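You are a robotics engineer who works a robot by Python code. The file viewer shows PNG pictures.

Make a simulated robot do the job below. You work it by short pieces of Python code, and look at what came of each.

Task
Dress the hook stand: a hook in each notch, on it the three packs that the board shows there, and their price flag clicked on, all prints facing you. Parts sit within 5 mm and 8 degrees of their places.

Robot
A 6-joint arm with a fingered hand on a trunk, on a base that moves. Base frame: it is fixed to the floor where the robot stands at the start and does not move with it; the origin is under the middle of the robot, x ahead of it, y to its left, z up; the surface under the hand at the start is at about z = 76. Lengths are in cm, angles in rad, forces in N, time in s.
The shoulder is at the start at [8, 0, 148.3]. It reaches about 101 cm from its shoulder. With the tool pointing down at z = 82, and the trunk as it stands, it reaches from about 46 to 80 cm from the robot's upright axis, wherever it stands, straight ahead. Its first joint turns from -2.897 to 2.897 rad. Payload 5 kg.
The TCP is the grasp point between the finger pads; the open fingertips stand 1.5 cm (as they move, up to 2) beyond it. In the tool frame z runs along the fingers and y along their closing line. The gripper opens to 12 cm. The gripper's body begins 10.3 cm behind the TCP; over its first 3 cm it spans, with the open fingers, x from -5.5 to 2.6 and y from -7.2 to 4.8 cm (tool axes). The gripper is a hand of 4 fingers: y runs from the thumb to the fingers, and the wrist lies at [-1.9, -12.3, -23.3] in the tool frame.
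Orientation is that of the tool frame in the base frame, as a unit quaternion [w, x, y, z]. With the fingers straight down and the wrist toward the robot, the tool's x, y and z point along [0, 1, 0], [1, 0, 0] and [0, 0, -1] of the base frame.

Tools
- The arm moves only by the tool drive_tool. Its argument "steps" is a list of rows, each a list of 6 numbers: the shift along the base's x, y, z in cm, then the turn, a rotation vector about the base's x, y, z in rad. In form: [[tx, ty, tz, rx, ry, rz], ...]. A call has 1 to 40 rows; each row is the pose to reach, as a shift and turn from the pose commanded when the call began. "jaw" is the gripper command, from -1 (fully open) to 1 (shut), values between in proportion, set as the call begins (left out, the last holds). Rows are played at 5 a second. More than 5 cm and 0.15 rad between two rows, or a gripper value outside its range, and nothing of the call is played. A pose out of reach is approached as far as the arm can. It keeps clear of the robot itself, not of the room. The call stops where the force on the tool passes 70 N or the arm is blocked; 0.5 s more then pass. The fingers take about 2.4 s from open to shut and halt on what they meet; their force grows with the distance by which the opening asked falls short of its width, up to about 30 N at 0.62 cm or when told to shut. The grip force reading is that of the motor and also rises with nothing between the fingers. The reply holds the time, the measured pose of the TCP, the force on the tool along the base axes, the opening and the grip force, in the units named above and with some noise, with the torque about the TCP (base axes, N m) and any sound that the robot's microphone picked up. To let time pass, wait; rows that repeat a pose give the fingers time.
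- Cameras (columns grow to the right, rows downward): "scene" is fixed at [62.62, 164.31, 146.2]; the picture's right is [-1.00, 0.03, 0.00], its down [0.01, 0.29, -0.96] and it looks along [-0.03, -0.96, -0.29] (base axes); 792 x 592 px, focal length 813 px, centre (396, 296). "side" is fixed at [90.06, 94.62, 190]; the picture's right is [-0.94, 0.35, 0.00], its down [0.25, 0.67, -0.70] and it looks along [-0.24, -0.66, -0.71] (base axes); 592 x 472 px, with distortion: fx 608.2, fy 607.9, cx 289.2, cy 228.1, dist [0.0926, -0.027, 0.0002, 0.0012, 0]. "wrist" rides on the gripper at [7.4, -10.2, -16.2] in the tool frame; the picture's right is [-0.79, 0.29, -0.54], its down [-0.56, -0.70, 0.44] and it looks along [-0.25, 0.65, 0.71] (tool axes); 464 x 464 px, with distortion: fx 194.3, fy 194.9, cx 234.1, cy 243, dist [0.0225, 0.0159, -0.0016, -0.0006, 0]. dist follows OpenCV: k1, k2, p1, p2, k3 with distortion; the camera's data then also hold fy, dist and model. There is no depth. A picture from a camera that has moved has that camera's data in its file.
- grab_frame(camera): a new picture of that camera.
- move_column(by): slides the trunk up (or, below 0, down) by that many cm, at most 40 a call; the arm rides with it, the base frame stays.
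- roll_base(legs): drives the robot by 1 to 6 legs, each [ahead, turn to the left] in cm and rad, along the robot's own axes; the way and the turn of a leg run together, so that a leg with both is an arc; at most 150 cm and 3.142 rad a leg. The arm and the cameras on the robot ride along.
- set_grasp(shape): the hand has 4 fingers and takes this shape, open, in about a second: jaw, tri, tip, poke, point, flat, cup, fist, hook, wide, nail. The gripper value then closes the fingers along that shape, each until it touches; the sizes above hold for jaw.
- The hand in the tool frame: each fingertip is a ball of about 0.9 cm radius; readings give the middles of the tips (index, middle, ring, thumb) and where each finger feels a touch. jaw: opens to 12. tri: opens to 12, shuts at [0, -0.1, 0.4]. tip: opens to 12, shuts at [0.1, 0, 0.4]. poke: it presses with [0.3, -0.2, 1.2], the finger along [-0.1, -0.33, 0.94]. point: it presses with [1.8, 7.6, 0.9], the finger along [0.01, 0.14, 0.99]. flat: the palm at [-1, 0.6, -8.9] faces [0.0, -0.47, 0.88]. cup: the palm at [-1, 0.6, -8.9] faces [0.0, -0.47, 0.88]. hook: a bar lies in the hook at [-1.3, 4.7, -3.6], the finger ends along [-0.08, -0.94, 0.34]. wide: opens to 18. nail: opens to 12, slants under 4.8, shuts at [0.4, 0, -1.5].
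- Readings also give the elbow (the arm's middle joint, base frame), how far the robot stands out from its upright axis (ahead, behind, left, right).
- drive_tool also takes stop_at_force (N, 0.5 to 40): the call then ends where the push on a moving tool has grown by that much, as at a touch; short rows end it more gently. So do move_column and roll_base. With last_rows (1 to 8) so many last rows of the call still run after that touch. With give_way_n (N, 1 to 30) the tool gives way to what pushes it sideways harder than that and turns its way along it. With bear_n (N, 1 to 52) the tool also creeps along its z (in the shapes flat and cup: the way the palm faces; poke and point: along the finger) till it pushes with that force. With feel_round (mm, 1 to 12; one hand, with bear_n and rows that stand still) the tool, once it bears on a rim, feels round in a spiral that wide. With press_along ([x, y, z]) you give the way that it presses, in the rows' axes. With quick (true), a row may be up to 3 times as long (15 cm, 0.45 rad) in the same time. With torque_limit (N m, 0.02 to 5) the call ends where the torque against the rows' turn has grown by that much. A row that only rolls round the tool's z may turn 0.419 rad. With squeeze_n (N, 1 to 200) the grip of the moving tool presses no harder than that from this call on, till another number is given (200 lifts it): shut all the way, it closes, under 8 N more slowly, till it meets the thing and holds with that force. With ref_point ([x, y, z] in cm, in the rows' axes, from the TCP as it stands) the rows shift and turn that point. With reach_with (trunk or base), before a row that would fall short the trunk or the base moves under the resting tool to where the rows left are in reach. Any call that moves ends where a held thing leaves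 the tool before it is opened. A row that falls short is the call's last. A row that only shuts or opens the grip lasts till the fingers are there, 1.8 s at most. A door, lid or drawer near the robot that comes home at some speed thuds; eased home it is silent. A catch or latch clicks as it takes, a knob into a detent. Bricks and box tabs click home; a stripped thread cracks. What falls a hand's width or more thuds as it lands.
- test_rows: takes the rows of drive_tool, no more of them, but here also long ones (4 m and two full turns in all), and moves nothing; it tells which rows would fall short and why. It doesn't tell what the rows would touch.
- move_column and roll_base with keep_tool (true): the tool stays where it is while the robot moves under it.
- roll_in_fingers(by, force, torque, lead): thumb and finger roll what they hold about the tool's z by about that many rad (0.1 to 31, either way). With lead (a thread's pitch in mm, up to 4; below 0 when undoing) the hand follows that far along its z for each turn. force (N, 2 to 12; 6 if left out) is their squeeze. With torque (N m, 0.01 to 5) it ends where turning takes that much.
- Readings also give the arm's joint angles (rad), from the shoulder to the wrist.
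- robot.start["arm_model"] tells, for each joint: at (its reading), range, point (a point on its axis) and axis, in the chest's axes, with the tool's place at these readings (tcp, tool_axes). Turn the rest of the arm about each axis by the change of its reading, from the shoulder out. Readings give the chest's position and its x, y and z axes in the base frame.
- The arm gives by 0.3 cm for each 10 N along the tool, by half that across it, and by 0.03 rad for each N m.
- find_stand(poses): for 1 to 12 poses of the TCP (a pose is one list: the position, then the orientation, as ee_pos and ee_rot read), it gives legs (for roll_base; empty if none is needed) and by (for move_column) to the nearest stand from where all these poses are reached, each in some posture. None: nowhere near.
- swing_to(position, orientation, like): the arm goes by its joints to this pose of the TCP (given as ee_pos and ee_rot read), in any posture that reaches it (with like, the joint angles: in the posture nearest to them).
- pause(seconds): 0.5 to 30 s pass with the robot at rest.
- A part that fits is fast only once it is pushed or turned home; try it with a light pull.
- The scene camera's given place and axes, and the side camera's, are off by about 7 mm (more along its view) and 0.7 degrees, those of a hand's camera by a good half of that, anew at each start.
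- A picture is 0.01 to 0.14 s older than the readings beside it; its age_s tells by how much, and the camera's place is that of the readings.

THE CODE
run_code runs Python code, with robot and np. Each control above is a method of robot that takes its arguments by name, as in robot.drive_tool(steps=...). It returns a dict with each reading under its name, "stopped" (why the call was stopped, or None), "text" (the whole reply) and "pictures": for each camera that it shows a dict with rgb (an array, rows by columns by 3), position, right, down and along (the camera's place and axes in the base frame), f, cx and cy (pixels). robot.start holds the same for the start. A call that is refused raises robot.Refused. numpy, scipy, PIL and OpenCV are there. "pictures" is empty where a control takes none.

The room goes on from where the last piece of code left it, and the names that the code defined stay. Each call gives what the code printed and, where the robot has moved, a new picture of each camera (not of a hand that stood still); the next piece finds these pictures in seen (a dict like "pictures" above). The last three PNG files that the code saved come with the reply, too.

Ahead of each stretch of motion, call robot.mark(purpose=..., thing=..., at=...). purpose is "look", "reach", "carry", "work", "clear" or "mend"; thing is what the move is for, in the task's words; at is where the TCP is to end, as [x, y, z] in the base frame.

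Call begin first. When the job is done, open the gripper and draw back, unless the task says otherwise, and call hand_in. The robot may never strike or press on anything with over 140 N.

Request:
begin()

```text
The code runs in /workdir/runs/start0.
time: 0.0
ee_pos: [56.92, -17.47, 116.51]
ee_rot: [-0.001, 0.707, 0.707, 0.001]
force: [0.2, 0.4, -0.6]
torque: [0.01, 0.02, 0.0]
grip_width: 11.97
gripper_force: 0.0
shape: jaw
fingertips: [[0.73, 6.82, 0.35], [-1.41, 6.85, 0.51], [-3.6, 6.95, -0.02], [-0.01, -6.87, 0.19]]
joint angles: [0.487, 0.429, 0.0, 2.164, 0.314, -1.988, -0.271]
elbow: [26.1, -9.7, 113.12]
trunk travel left (down, up): [-76.2, 7.8]
robot x, y, heading: [-0.31, -0.13, -0.004]
stands out: [66.1, 29.6, 33.8, 33.8]
chest position: [0.09, 0.21, 148.26]
chest axes: [[1.0, 0.0, -0.0001], [0.0, 1.0, 0.0001], [0.0001, -0.0001, 1.0]]
at 0 s; pictures: scene, wrist, side
```

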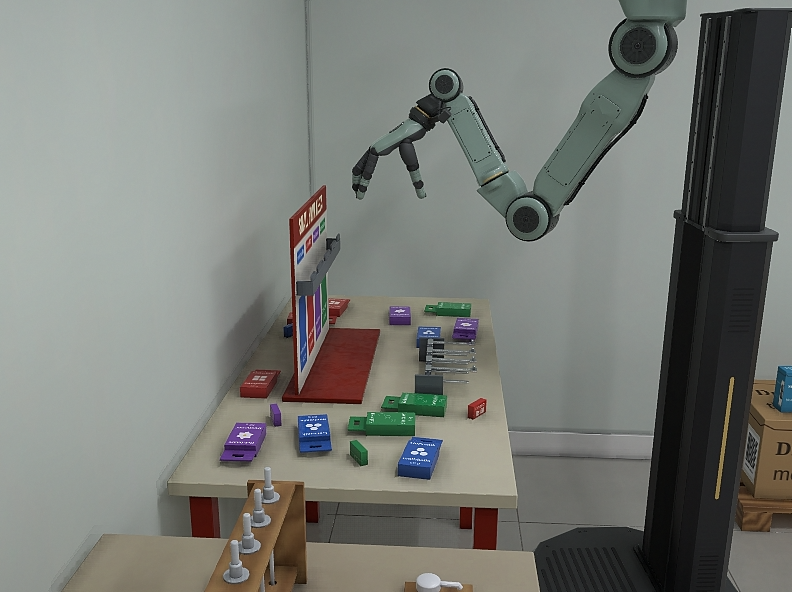

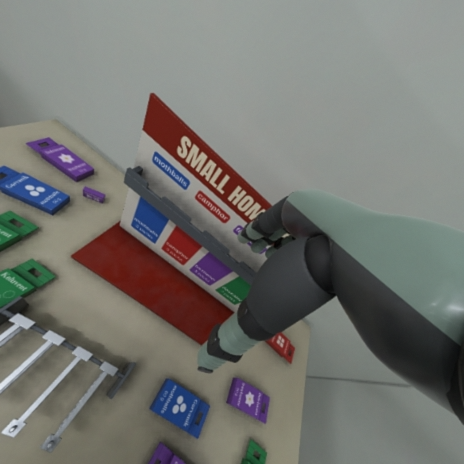

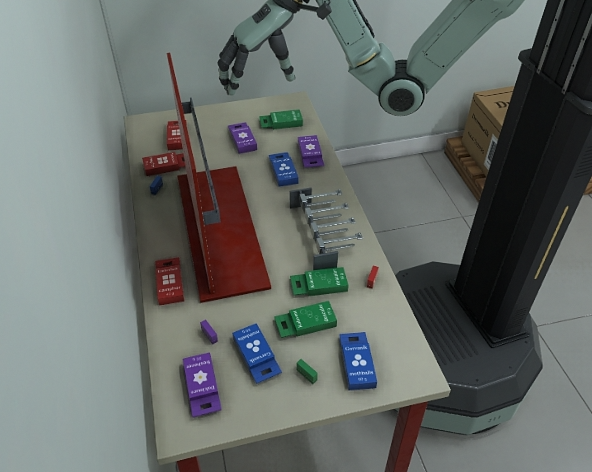

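```python
import numpy as np, cv2, os
from PIL import Image
st=robot.start
print(st.keys())
for k,v in st.items():
    if k!='pictures': print(k, v)
for c,p in st['pictures'].items():
    print(c,{k:(v if k!='rgb' else v.shape) for k,v in p.items()})
def crop(p,box,scale,name):
    im=Image.fromarray(p['rgb'] if isinstance(p,dict) else p).crop(box)
    im=im.resize((int(im.width*scale),int(im.height*scale)),Image.BICUBIC)
    im.save(name)
P=st['pictures']
crop(P['scene'],(160,160,540,520),3.2,'a.png')
crop(P['side'],(110,40,460,440),3,'b.png')
crop(P['wrist'],(0,60,340,464),3,'c.png')
print(os.getcwd())
```

```text
dict_keys(['stopped', 'text', 'time', 'ee_pos', 'ee_rot', 'force', 'torque', 'grip_width', 'gripper_force', 'shape', 'fingertips', 'joint angles', 'elbow', 'trunk travel left (down, up)', 'robot x, y, heading', 'stands out', 'chest position', 'chest axes', 'pictures', 'arm_model'])
stopped None
text time: 0.0
ee_pos: [56.92, -17.47, 116.51]
ee_rot: [-0.001, 0.707, 0.707, 0.001]
force: [0.2, 0.4, -0.6]
torque: [0.01, 0.02, 0.0]
grip_width: 11.97
gripper_force: 0.0
shape: jaw
fingertips: [[0.73, 6.82, 0.35], [-1.41, 6.85, 0.51], [-3.6, 6.95, -0.02], [-0.01, -6.87, 0.19]]
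joint angles: [0.487, 0.429, 0.0, 2.164, 0.314, -1.988, -0.271]
elbow: [26.1, -9.7, 113.12]
trunk travel left (down, up): [-76.2, 7.8]
robot x, y, heading: [-0.31, -0.13, -0.004]
stands out: [66.1, 29.6, 33.8, 33.8]
chest position: [0.09, 0.21, 148.26]
chest axes: [[1.0, 0.0, -0.0001], [0.0, 1.0, 0.0001], [0.0001, -0.0001, 1.0]]
time 0.0
ee_pos [56.92, -17.47, 116.51]
ee_rot [-0.001, 0.707, 0.707, 0.001]
force [0.2, 0.4, -0.6]
torque [0.01, 0.02, 0.0]
grip_width 11.97
gripper_force 0.0
shape jaw
fingertips [[0.73, 6.82, 0.35], [-1.41, 6.85, 0.51], [-3.6, 6.95, -0.02], [-0.01, -6.87, 0.19]]
joint angles [0.487, 0.429, 0.0, 2.164, 0.314, -1.988, -0.271]
elbow [26.1, -9.7, 113.12]
trunk travel left (down, up) [-76.2, 7.8]
robot x, y, heading [-0.31, -0.13, -0.004]
stands out [66.1, 29.6, 33.8, 33.8]
chest position [0.09, 0.21, 148.26]
chest axes [[1.0, 0.0, -0.0001], [0.0, 1.0, 0.0001], [0.0001, -0.0001, 1.0]]
arm_model {'at': [0.48782, 0.42953, 0.0, 2.16438, 0.31346, -1.98776, -0.27018], 'range': [[-2.86234, 2.86234], [-1.15192, 2.16421], [0.0, 0.0], [0.03491, 2.56563], [-2.86234, 2.86234], [-2.00713, 2.00713], [-3.00197, 3.00197]], 'point': [[7.99, 0.01, 10.51], [7.99, 0.01, 0.01], [12.48, -2.37, -11.1], [26.07, -9.59, -35.39], [34.0, -13.79, -28.12], [44.63, -19.43, -8.39], [48.84, -19.43, -13.98]], 'axis': [[0.0001, -0.0001, -1.0], [-0.4686, -0.8834, 0.0], [0.0, 0.0, 0.0], [-0.4686, -0.8834, 0.0], [0.46, -0.244, 0.8538], [-0.2133, -0.9637, -0.1605], [0.6018, -0.0002, -0.7986]], 'slides': [False, False, False, False, False, False, False], 'tcp': [56.92, -17.49, -31.69], 'tool_axes': [[0.0002, 1.0, -0.0001], [1.0, -0.0002, 0.0], [0.0, -0.0001, -1.0]]}
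scene {'position': array([ 62.62, 164.31, 146.2 ]), 'right': array([-0.9994,  0.0342,  0.    ]), 'down': array([ 0.0098,  0.2857, -0.9583]), 'along': array([-0.0328, -0.9577, -0.2859]), 'f': 813.3, 'cx': 396.0, 'cy': 296.0, 'age_s': 0.097, 'rgb': (592, 792, 3)}
wrist {'position': array([ 46.78,  -9.96, 132.76]), 'right': array([ 0.2891, -0.7896,  0.5412]), 'down': array([-0.7001, -0.56  , -0.4431]), 'along': array([ 0.653 , -0.2508, -0.7147]), 'f': 194.3, 'cx': 234.1, 'cy': 243.0, 'fy': 194.9, 'dist': array([ 0.0225,  0.0159, -0.0016, -0.0006,  0.    ]), 'model': 'radial', 'age_s': 0.038, 'rgb': (464, 464, 3)}
side {'position': array([ 90.06,  94.62, 190.  ]), 'right': array([-0.9381,  0.3463,  0.    ]), 'down': array([ 0.246 ,  0.6663, -0.704 ]), 'along': array([-0.2438, -0.6604, -0.7102]), 'f': 608.2, 'cx': 289.2, 'cy': 228.1, 'fy': 607.9, 'dist': array([ 0.0926, -0.027 ,  0.0002,  0.0012,  0.    ]), 'model': 'radial', 'age_s': 0.091, 'rgb': (472, 592, 3)}
/workdir/runs/start0
at 0 s; pictures: a.png, b.png, c.png
```

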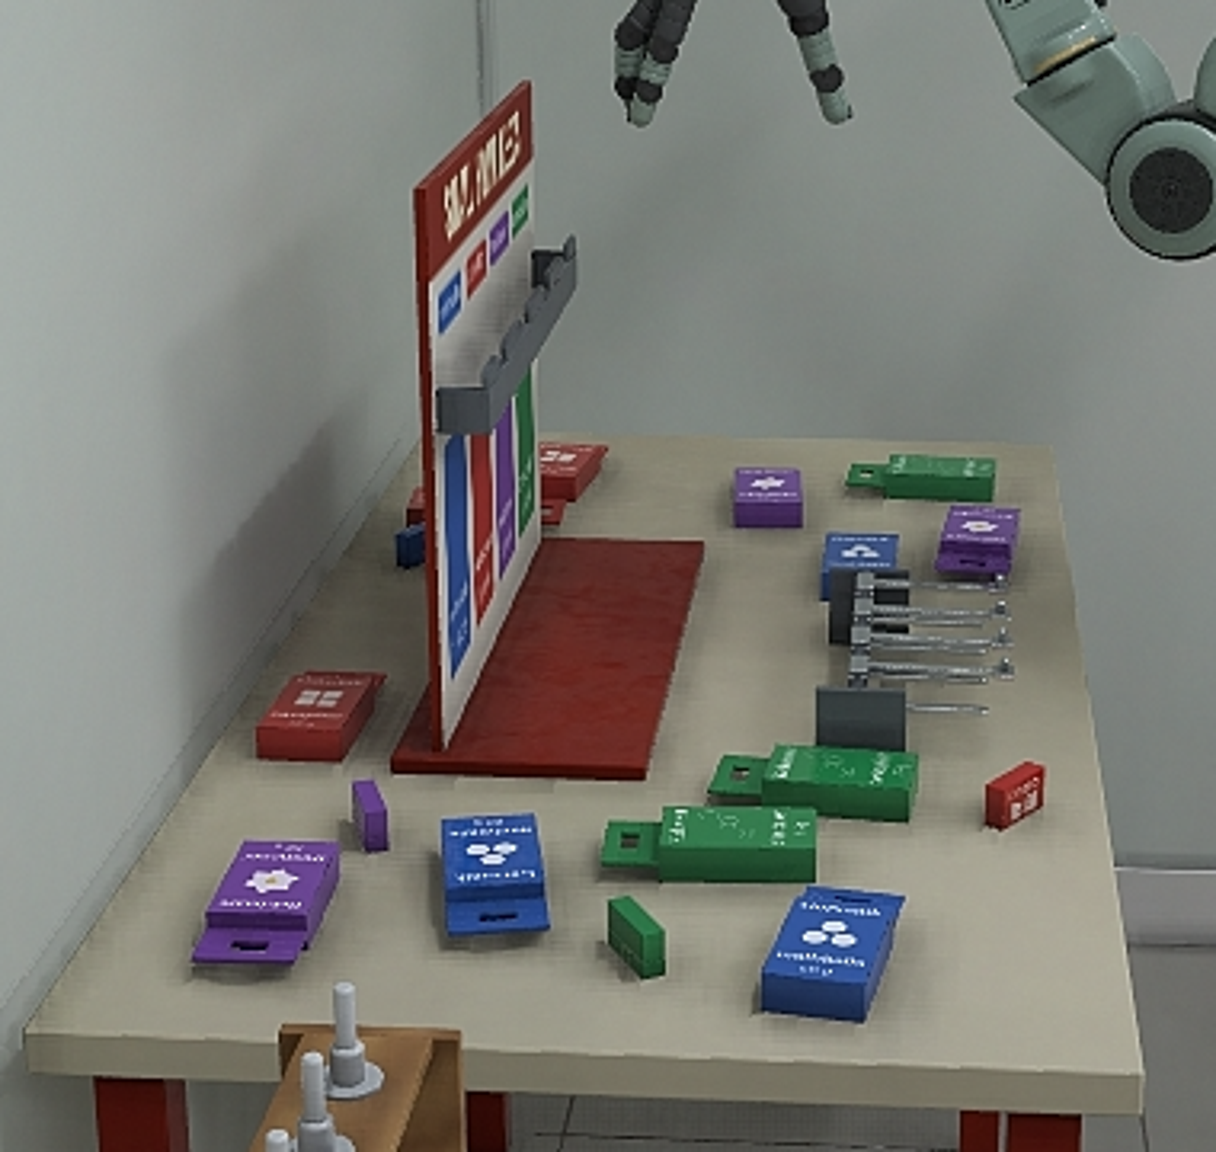

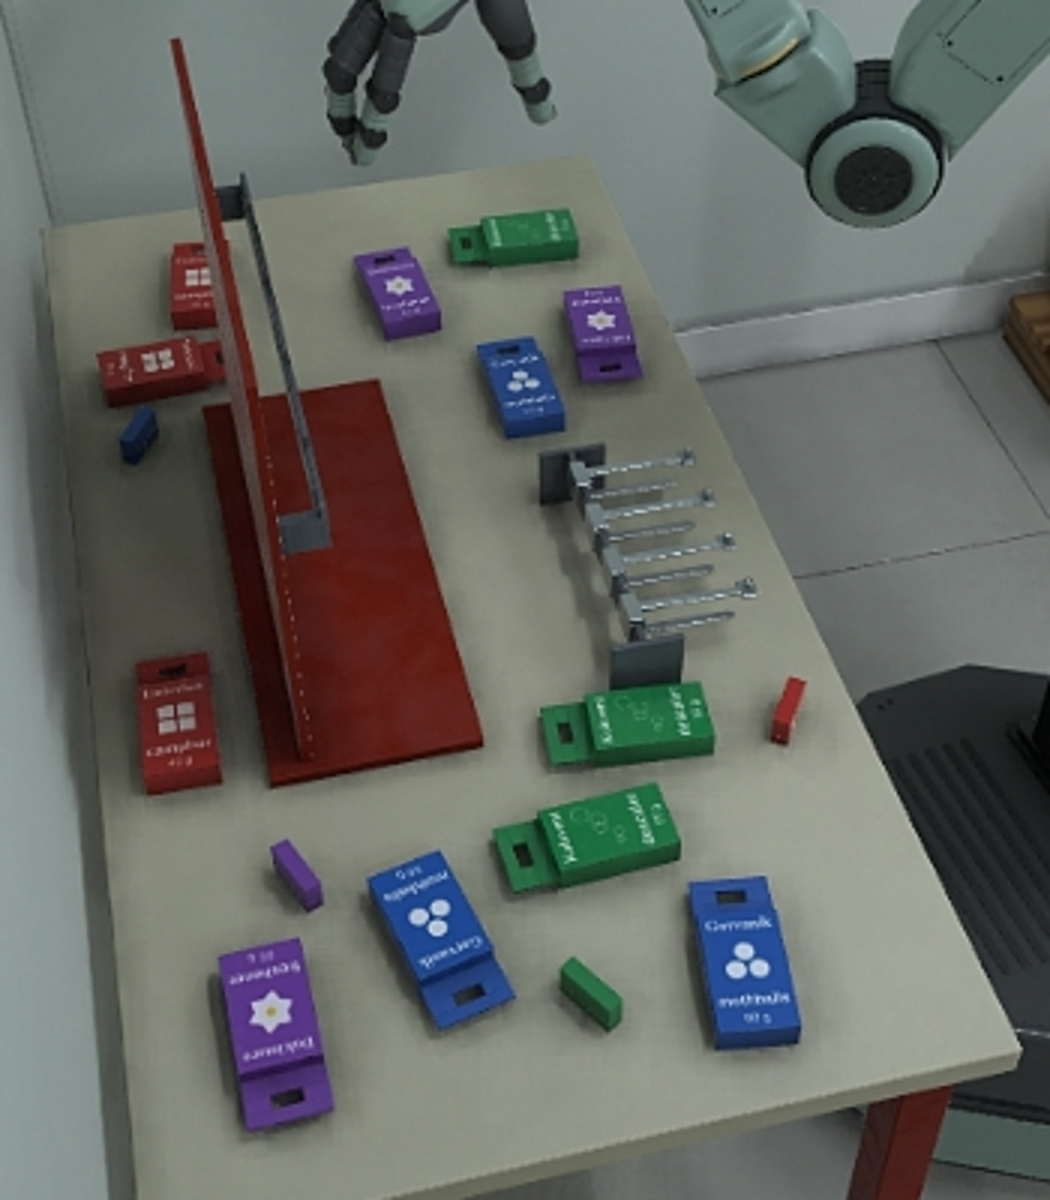

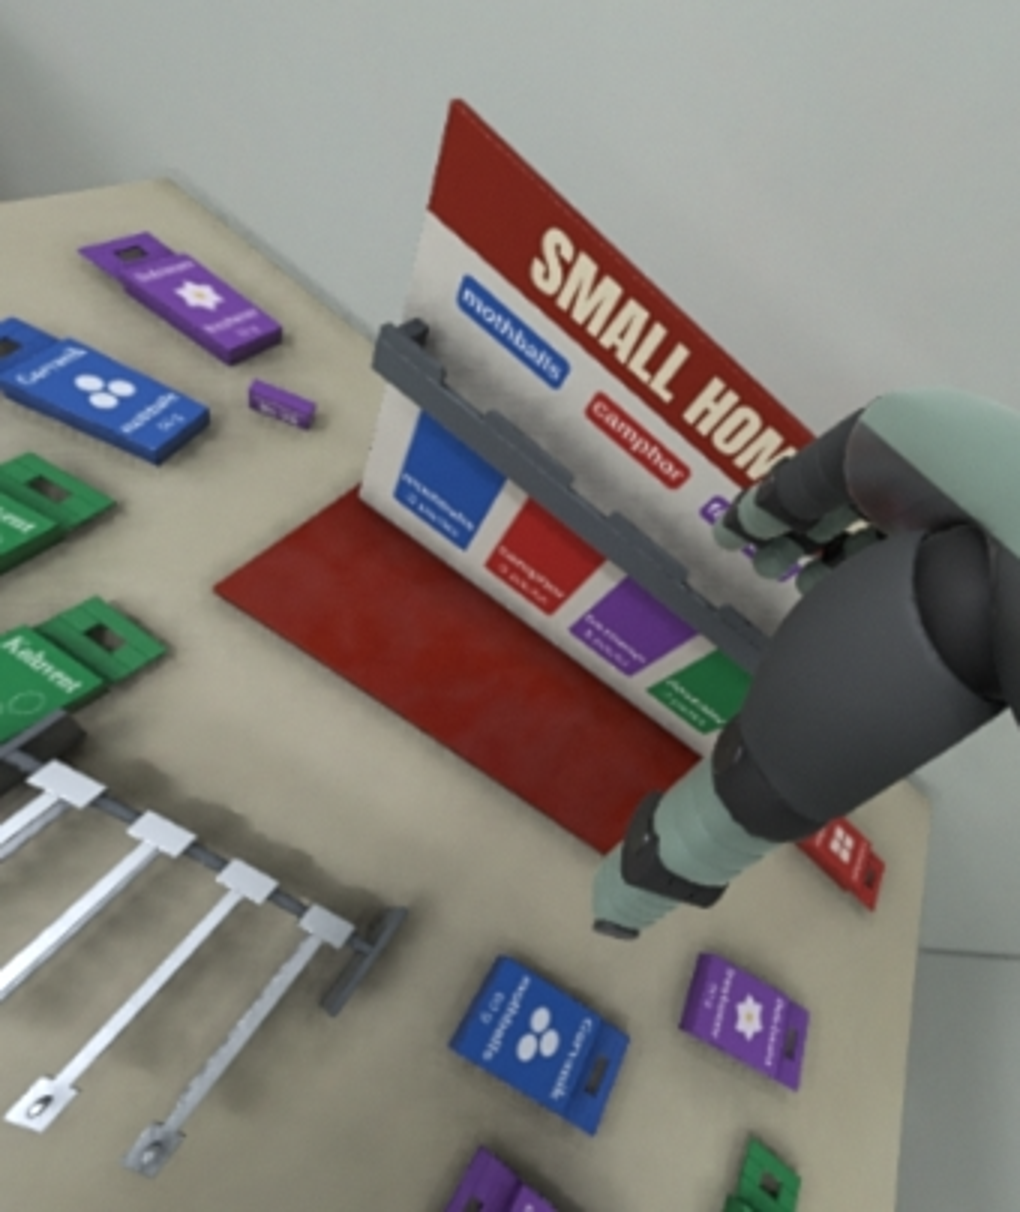

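```python
def avg(cam,n=8):
    acc=None
    for i in range(n):
        r=robot.grab_frame(camera=cam)
        p=r['pictures'][cam]
        acc=p['rgb'].astype(np.float32) if acc is None else acc+p['rgb']
    q=dict(p); q['rgb']=np.clip(acc/n+0.5,0,255).astype(np.uint8); return q
import time
t=time.time()
S0={c:avg(c,8) for c in ['scene','side','wrist']}
print(time.time()-t)
def crop(p,box,scale,name,grid=None,gain=1.0):
    a=p['rgb'] if isinstance(p,dict) else p
    x0,y0,x1,y1=[int(v) for v in box]
    im=Image.fromarray(a).crop((x0,y0,x1,y1))
    im=im.resize((int(im.width*scale),int(im.height*scale)),Image.LANCZOS)
    a=np.clip(np.array(im).astype(float)*gain,0,255).astype(np.uint8)
    if grid:
        for u in range((x0//grid+1)*grid,x1,grid):
            X=int((u-x0+0.5)*scale); cv2.line(a,(X,0),(X,8),(255,255,0),1); cv2.putText(a,str(u),(X-12,22),0,0.4,(255,255,0),1)
        for v in range((y0//grid+1)*grid,y1,grid):
            Y=int((v-y0+0.5)*scale); cv2.line(a,(0,Y),(8,Y),(255,255,0),1); cv2.putText(a,str(v),(10,Y+4),0,0.4,(255,255,0),1)
    if name: Image.fromarray(a).save(name)
    return a
crop(S0['scene'],(400,320,500,425),11,'a.png',10)
crop(S0['side'],(280,175,390,295),10,'b.png',10)
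crop(S0['wrist'],(0,290,150,464),7,'c.png',10)
```

```text
13.754927158355713
at 0 s; pictures: a.png, b.png, c.png
```

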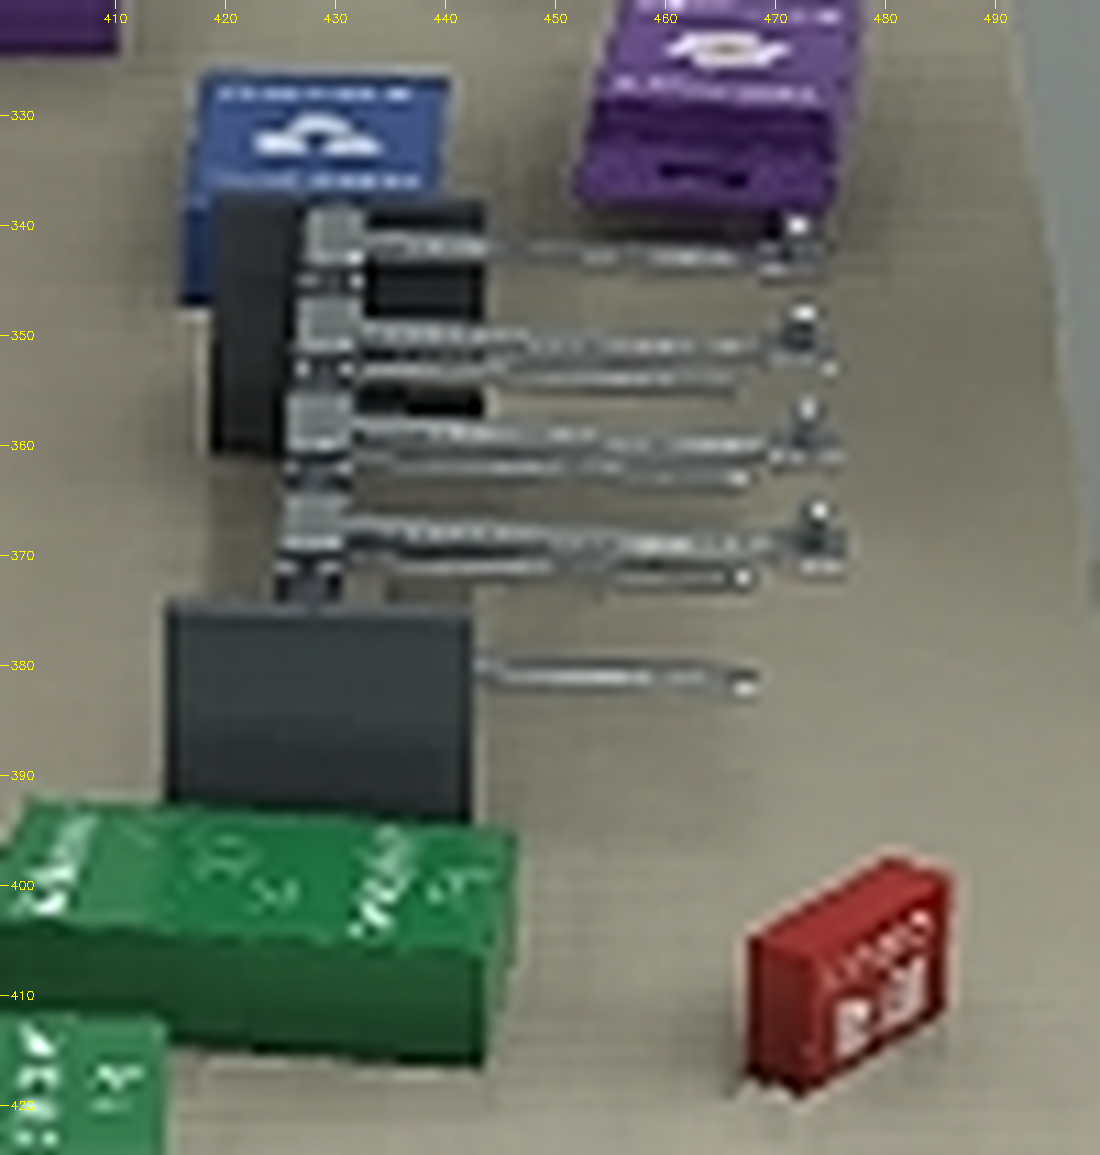

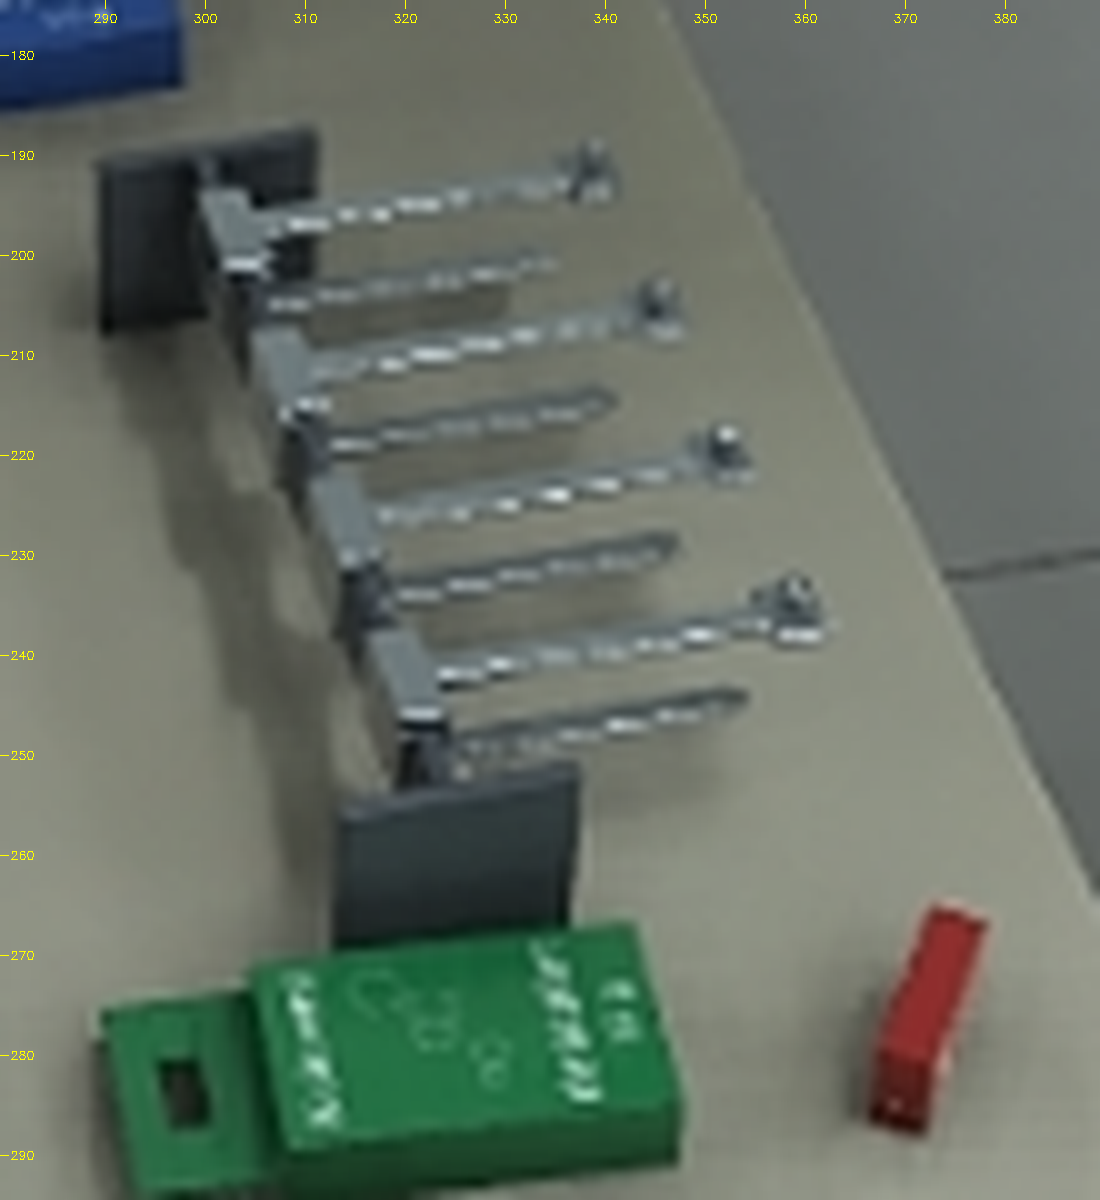

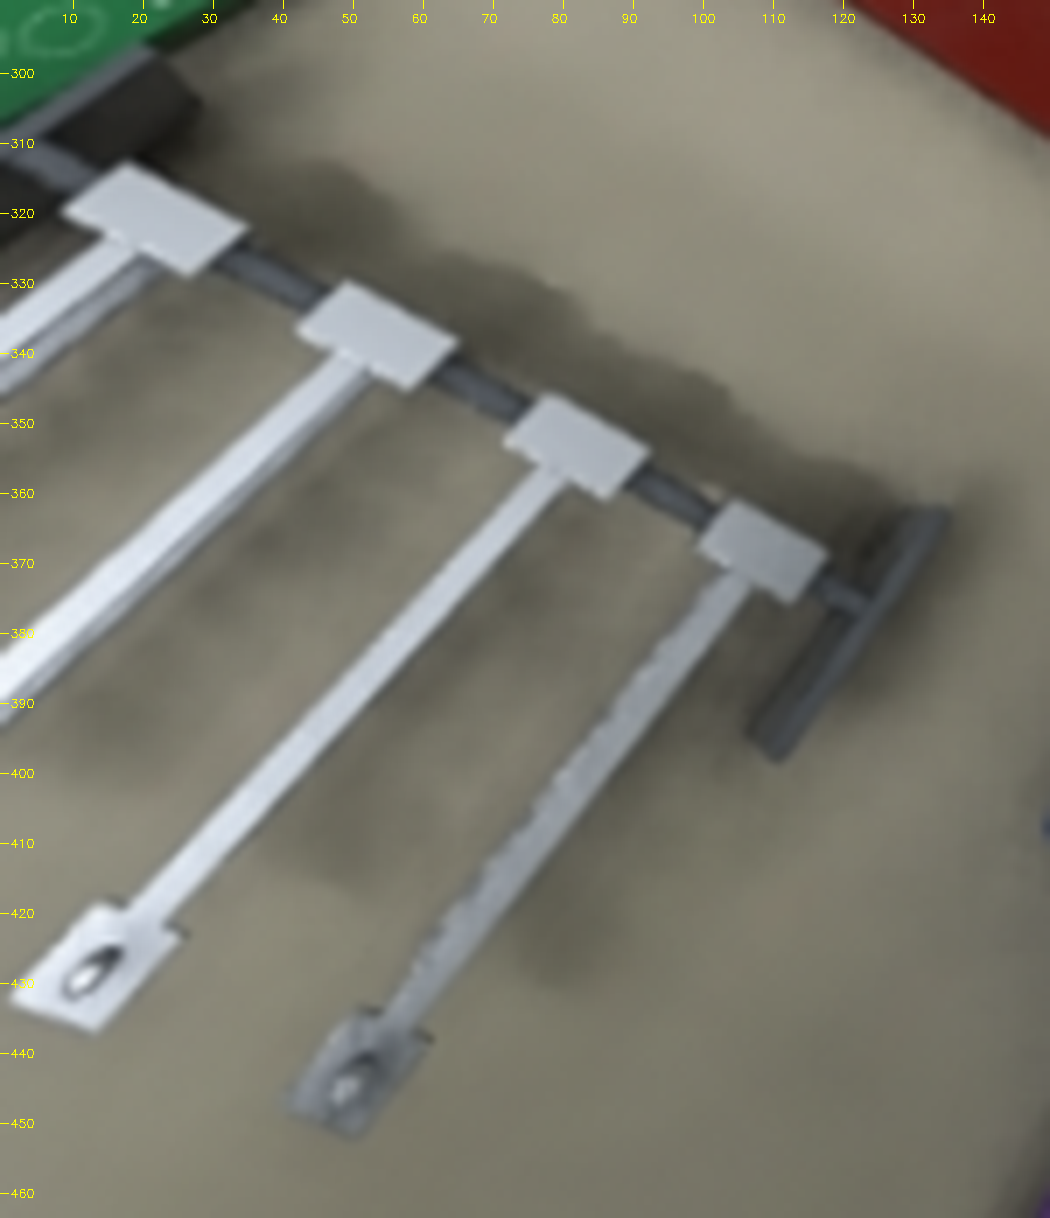

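```python
crop(S0['scene'],(275,175,395,300),9,'a.png',10)
crop(S0['side'],(150,40,290,230),6,'b.png',10)
crop(S0['wrist'],(110,150,270,300),7,'c.png',10)
```

```text
at 0 s; pictures: a.png, b.png, c.png
```

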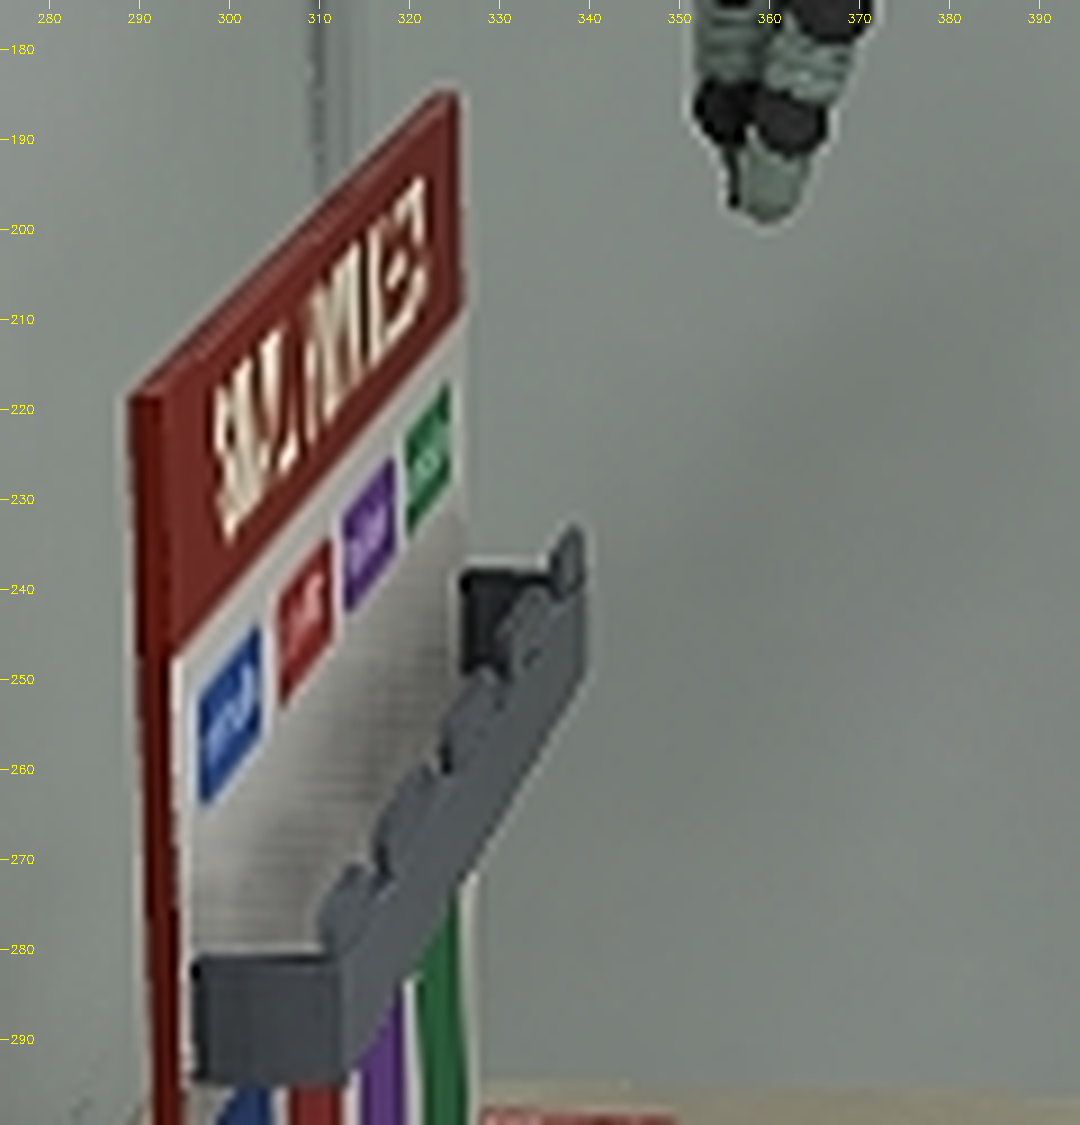

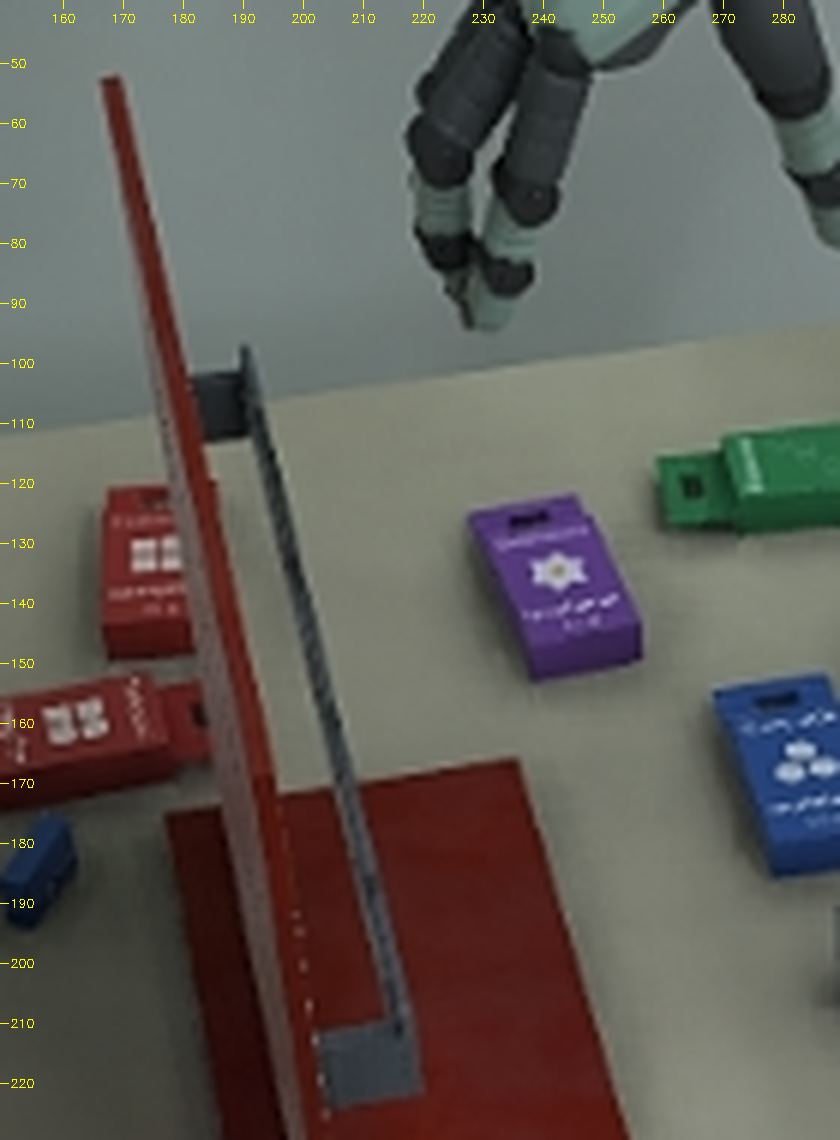

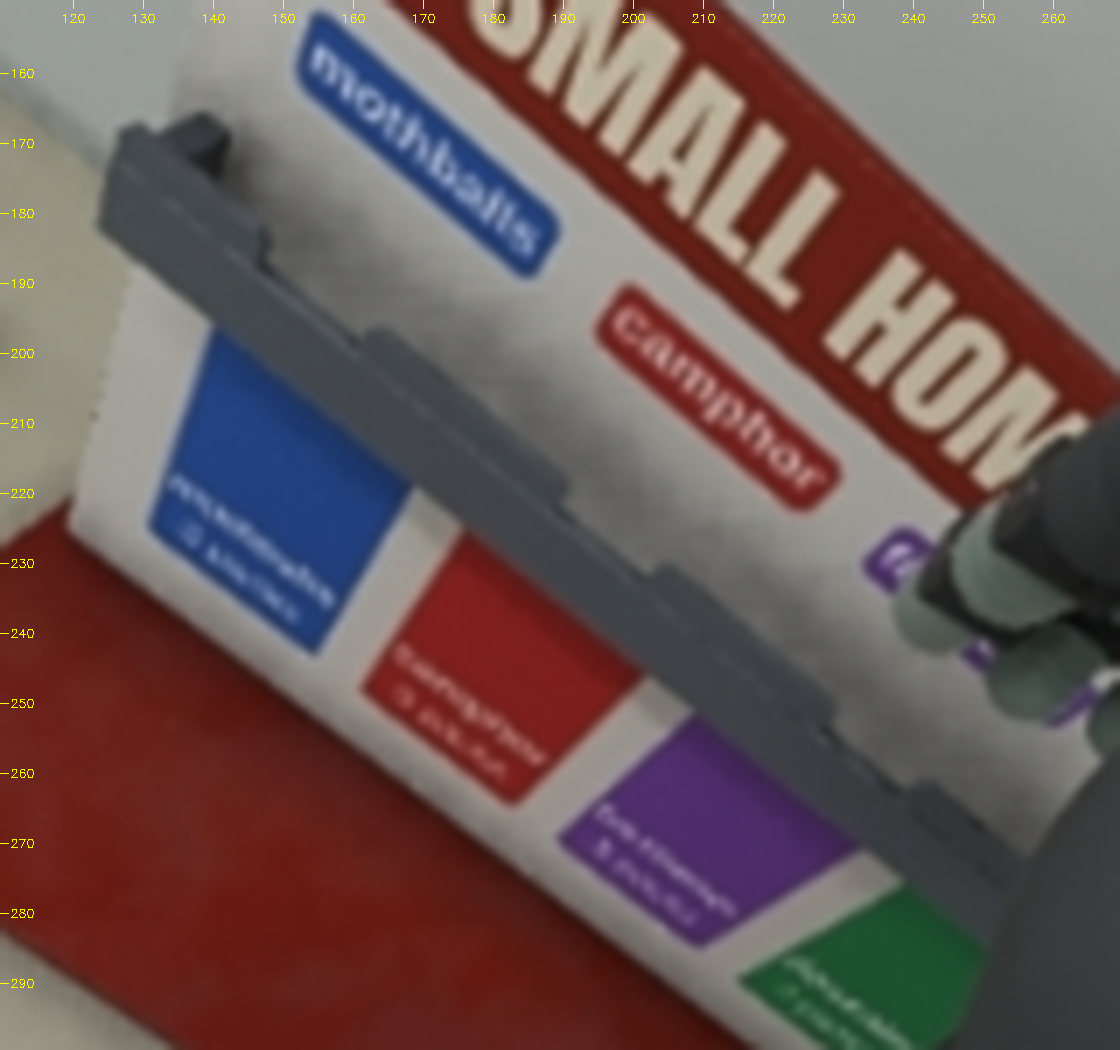

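```python
crop(S0['scene'],(210,355,345,480),8,'a.png',10)
crop(S0['scene'],(335,380,460,490),9,'b.png',10)
crop(S0['side'],(170,290,390,425),5.5,'c.png',10)
```

```text
at 0 s; pictures: a.png, b.png, c.png
```

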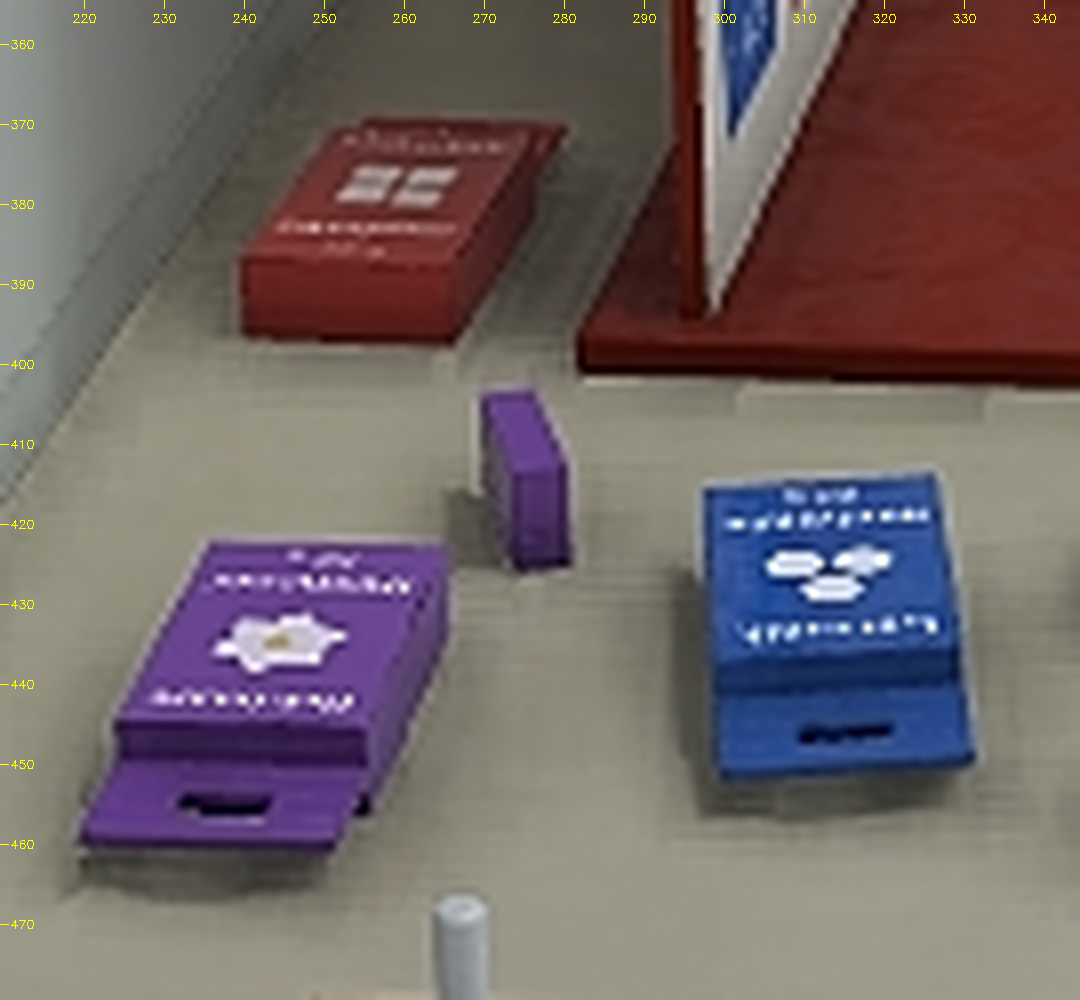

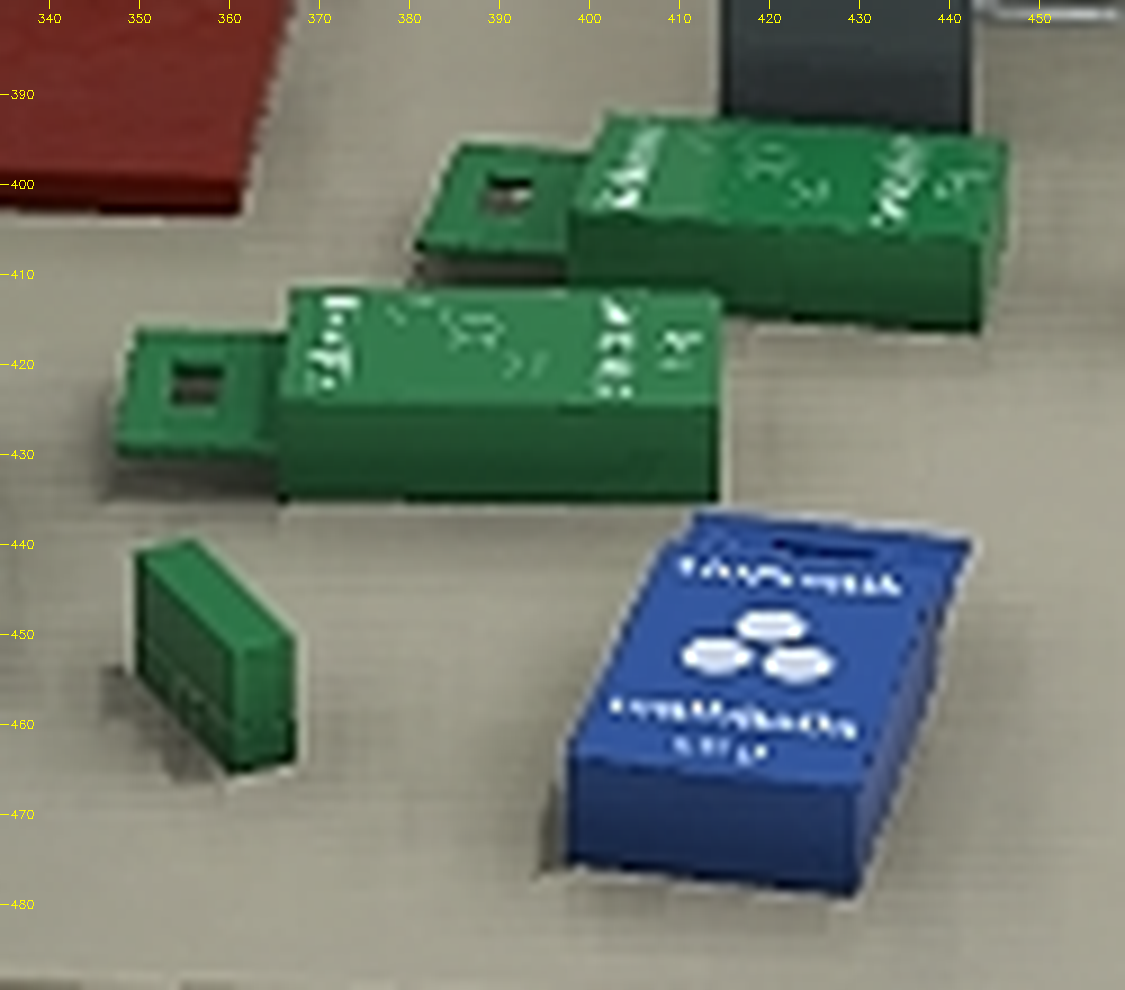

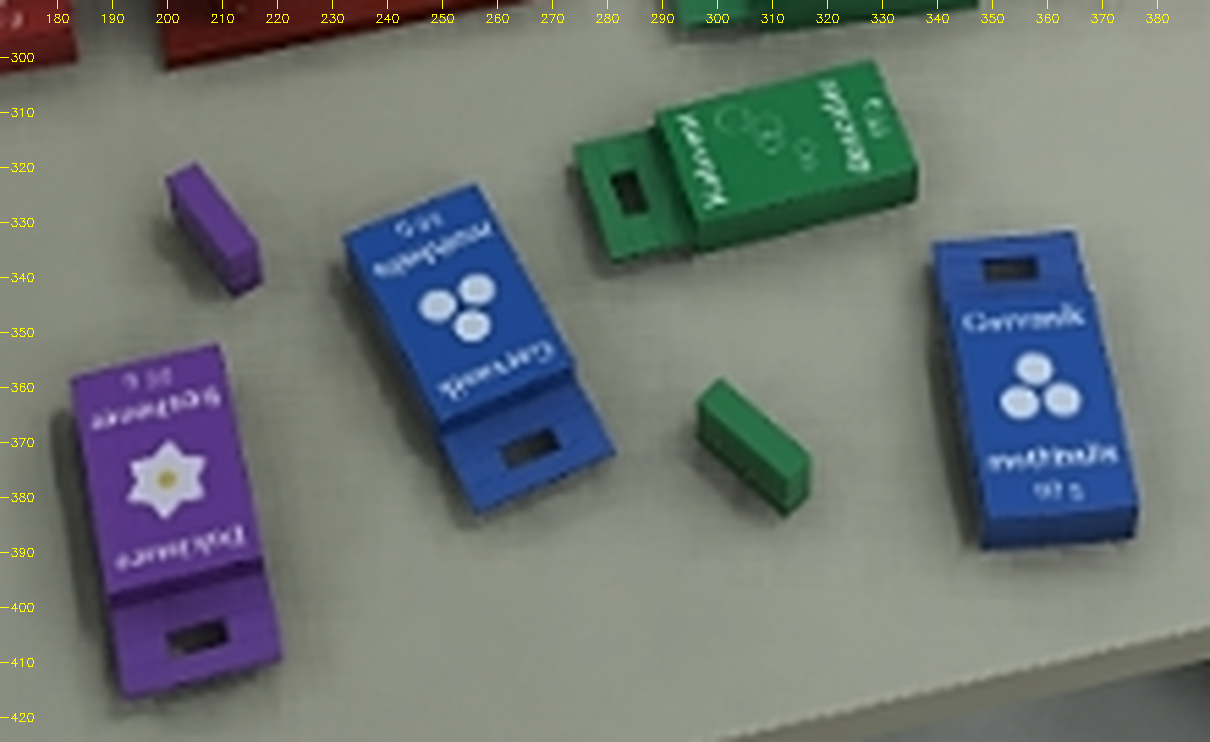

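```python
crop(S0['side'],(120,85,340,205),5.5,'a.png',10,1.3)
crop(S0['scene'],(275,288,500,365),5.4,'b.png',10,1.3)
crop(S0['wrist'],(140,310,320,464),6.5,'c.png',10,1.2)
```

```text
at 0 s; pictures: a.png, b.png, c.png
```

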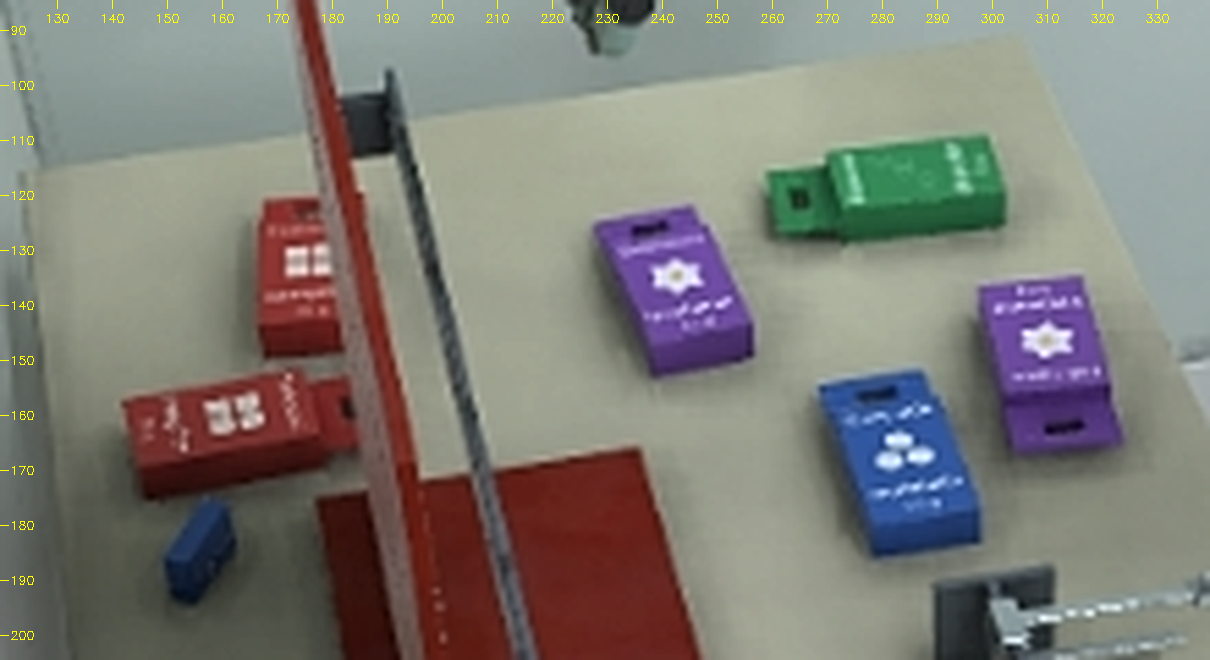

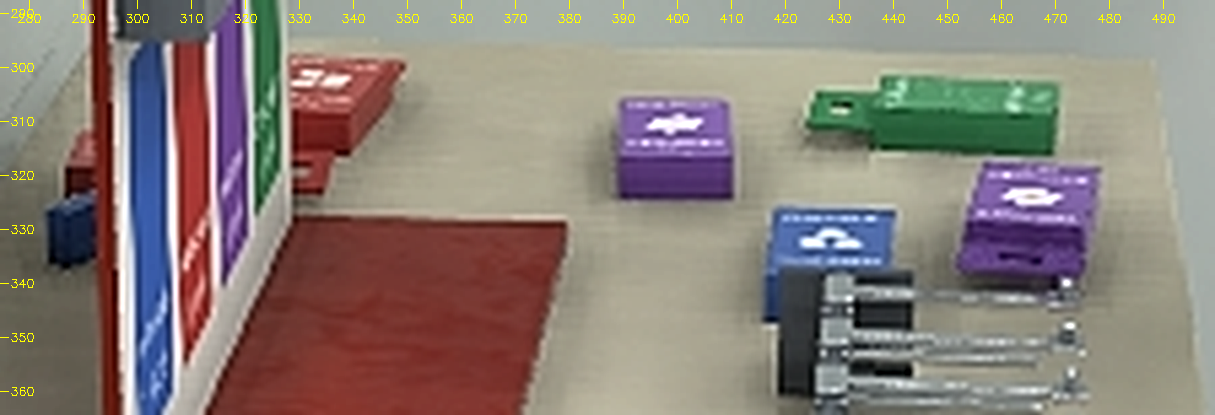

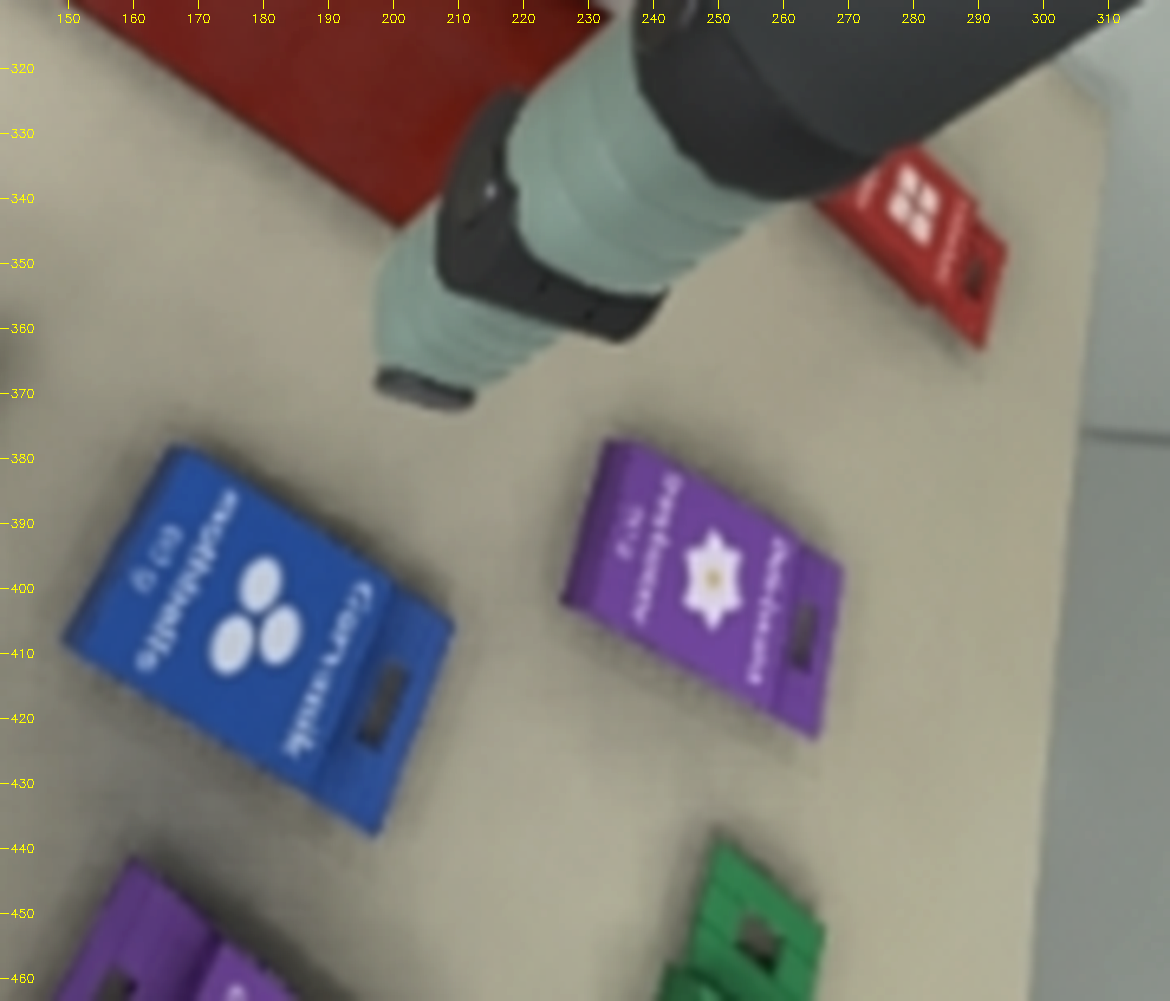

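```python
crop(S0['wrist'],(0,85,170,295),5.6,'a.png',10,1.2)
crop(S0['side'],(145,200,300,320),7.5,'b.png',10,1.4)
crop(S0['scene'],(340,50,560,250),5.4,'c.png',10,1.2)
```

```text
at 0 s; pictures: a.png, b.png, c.png
```

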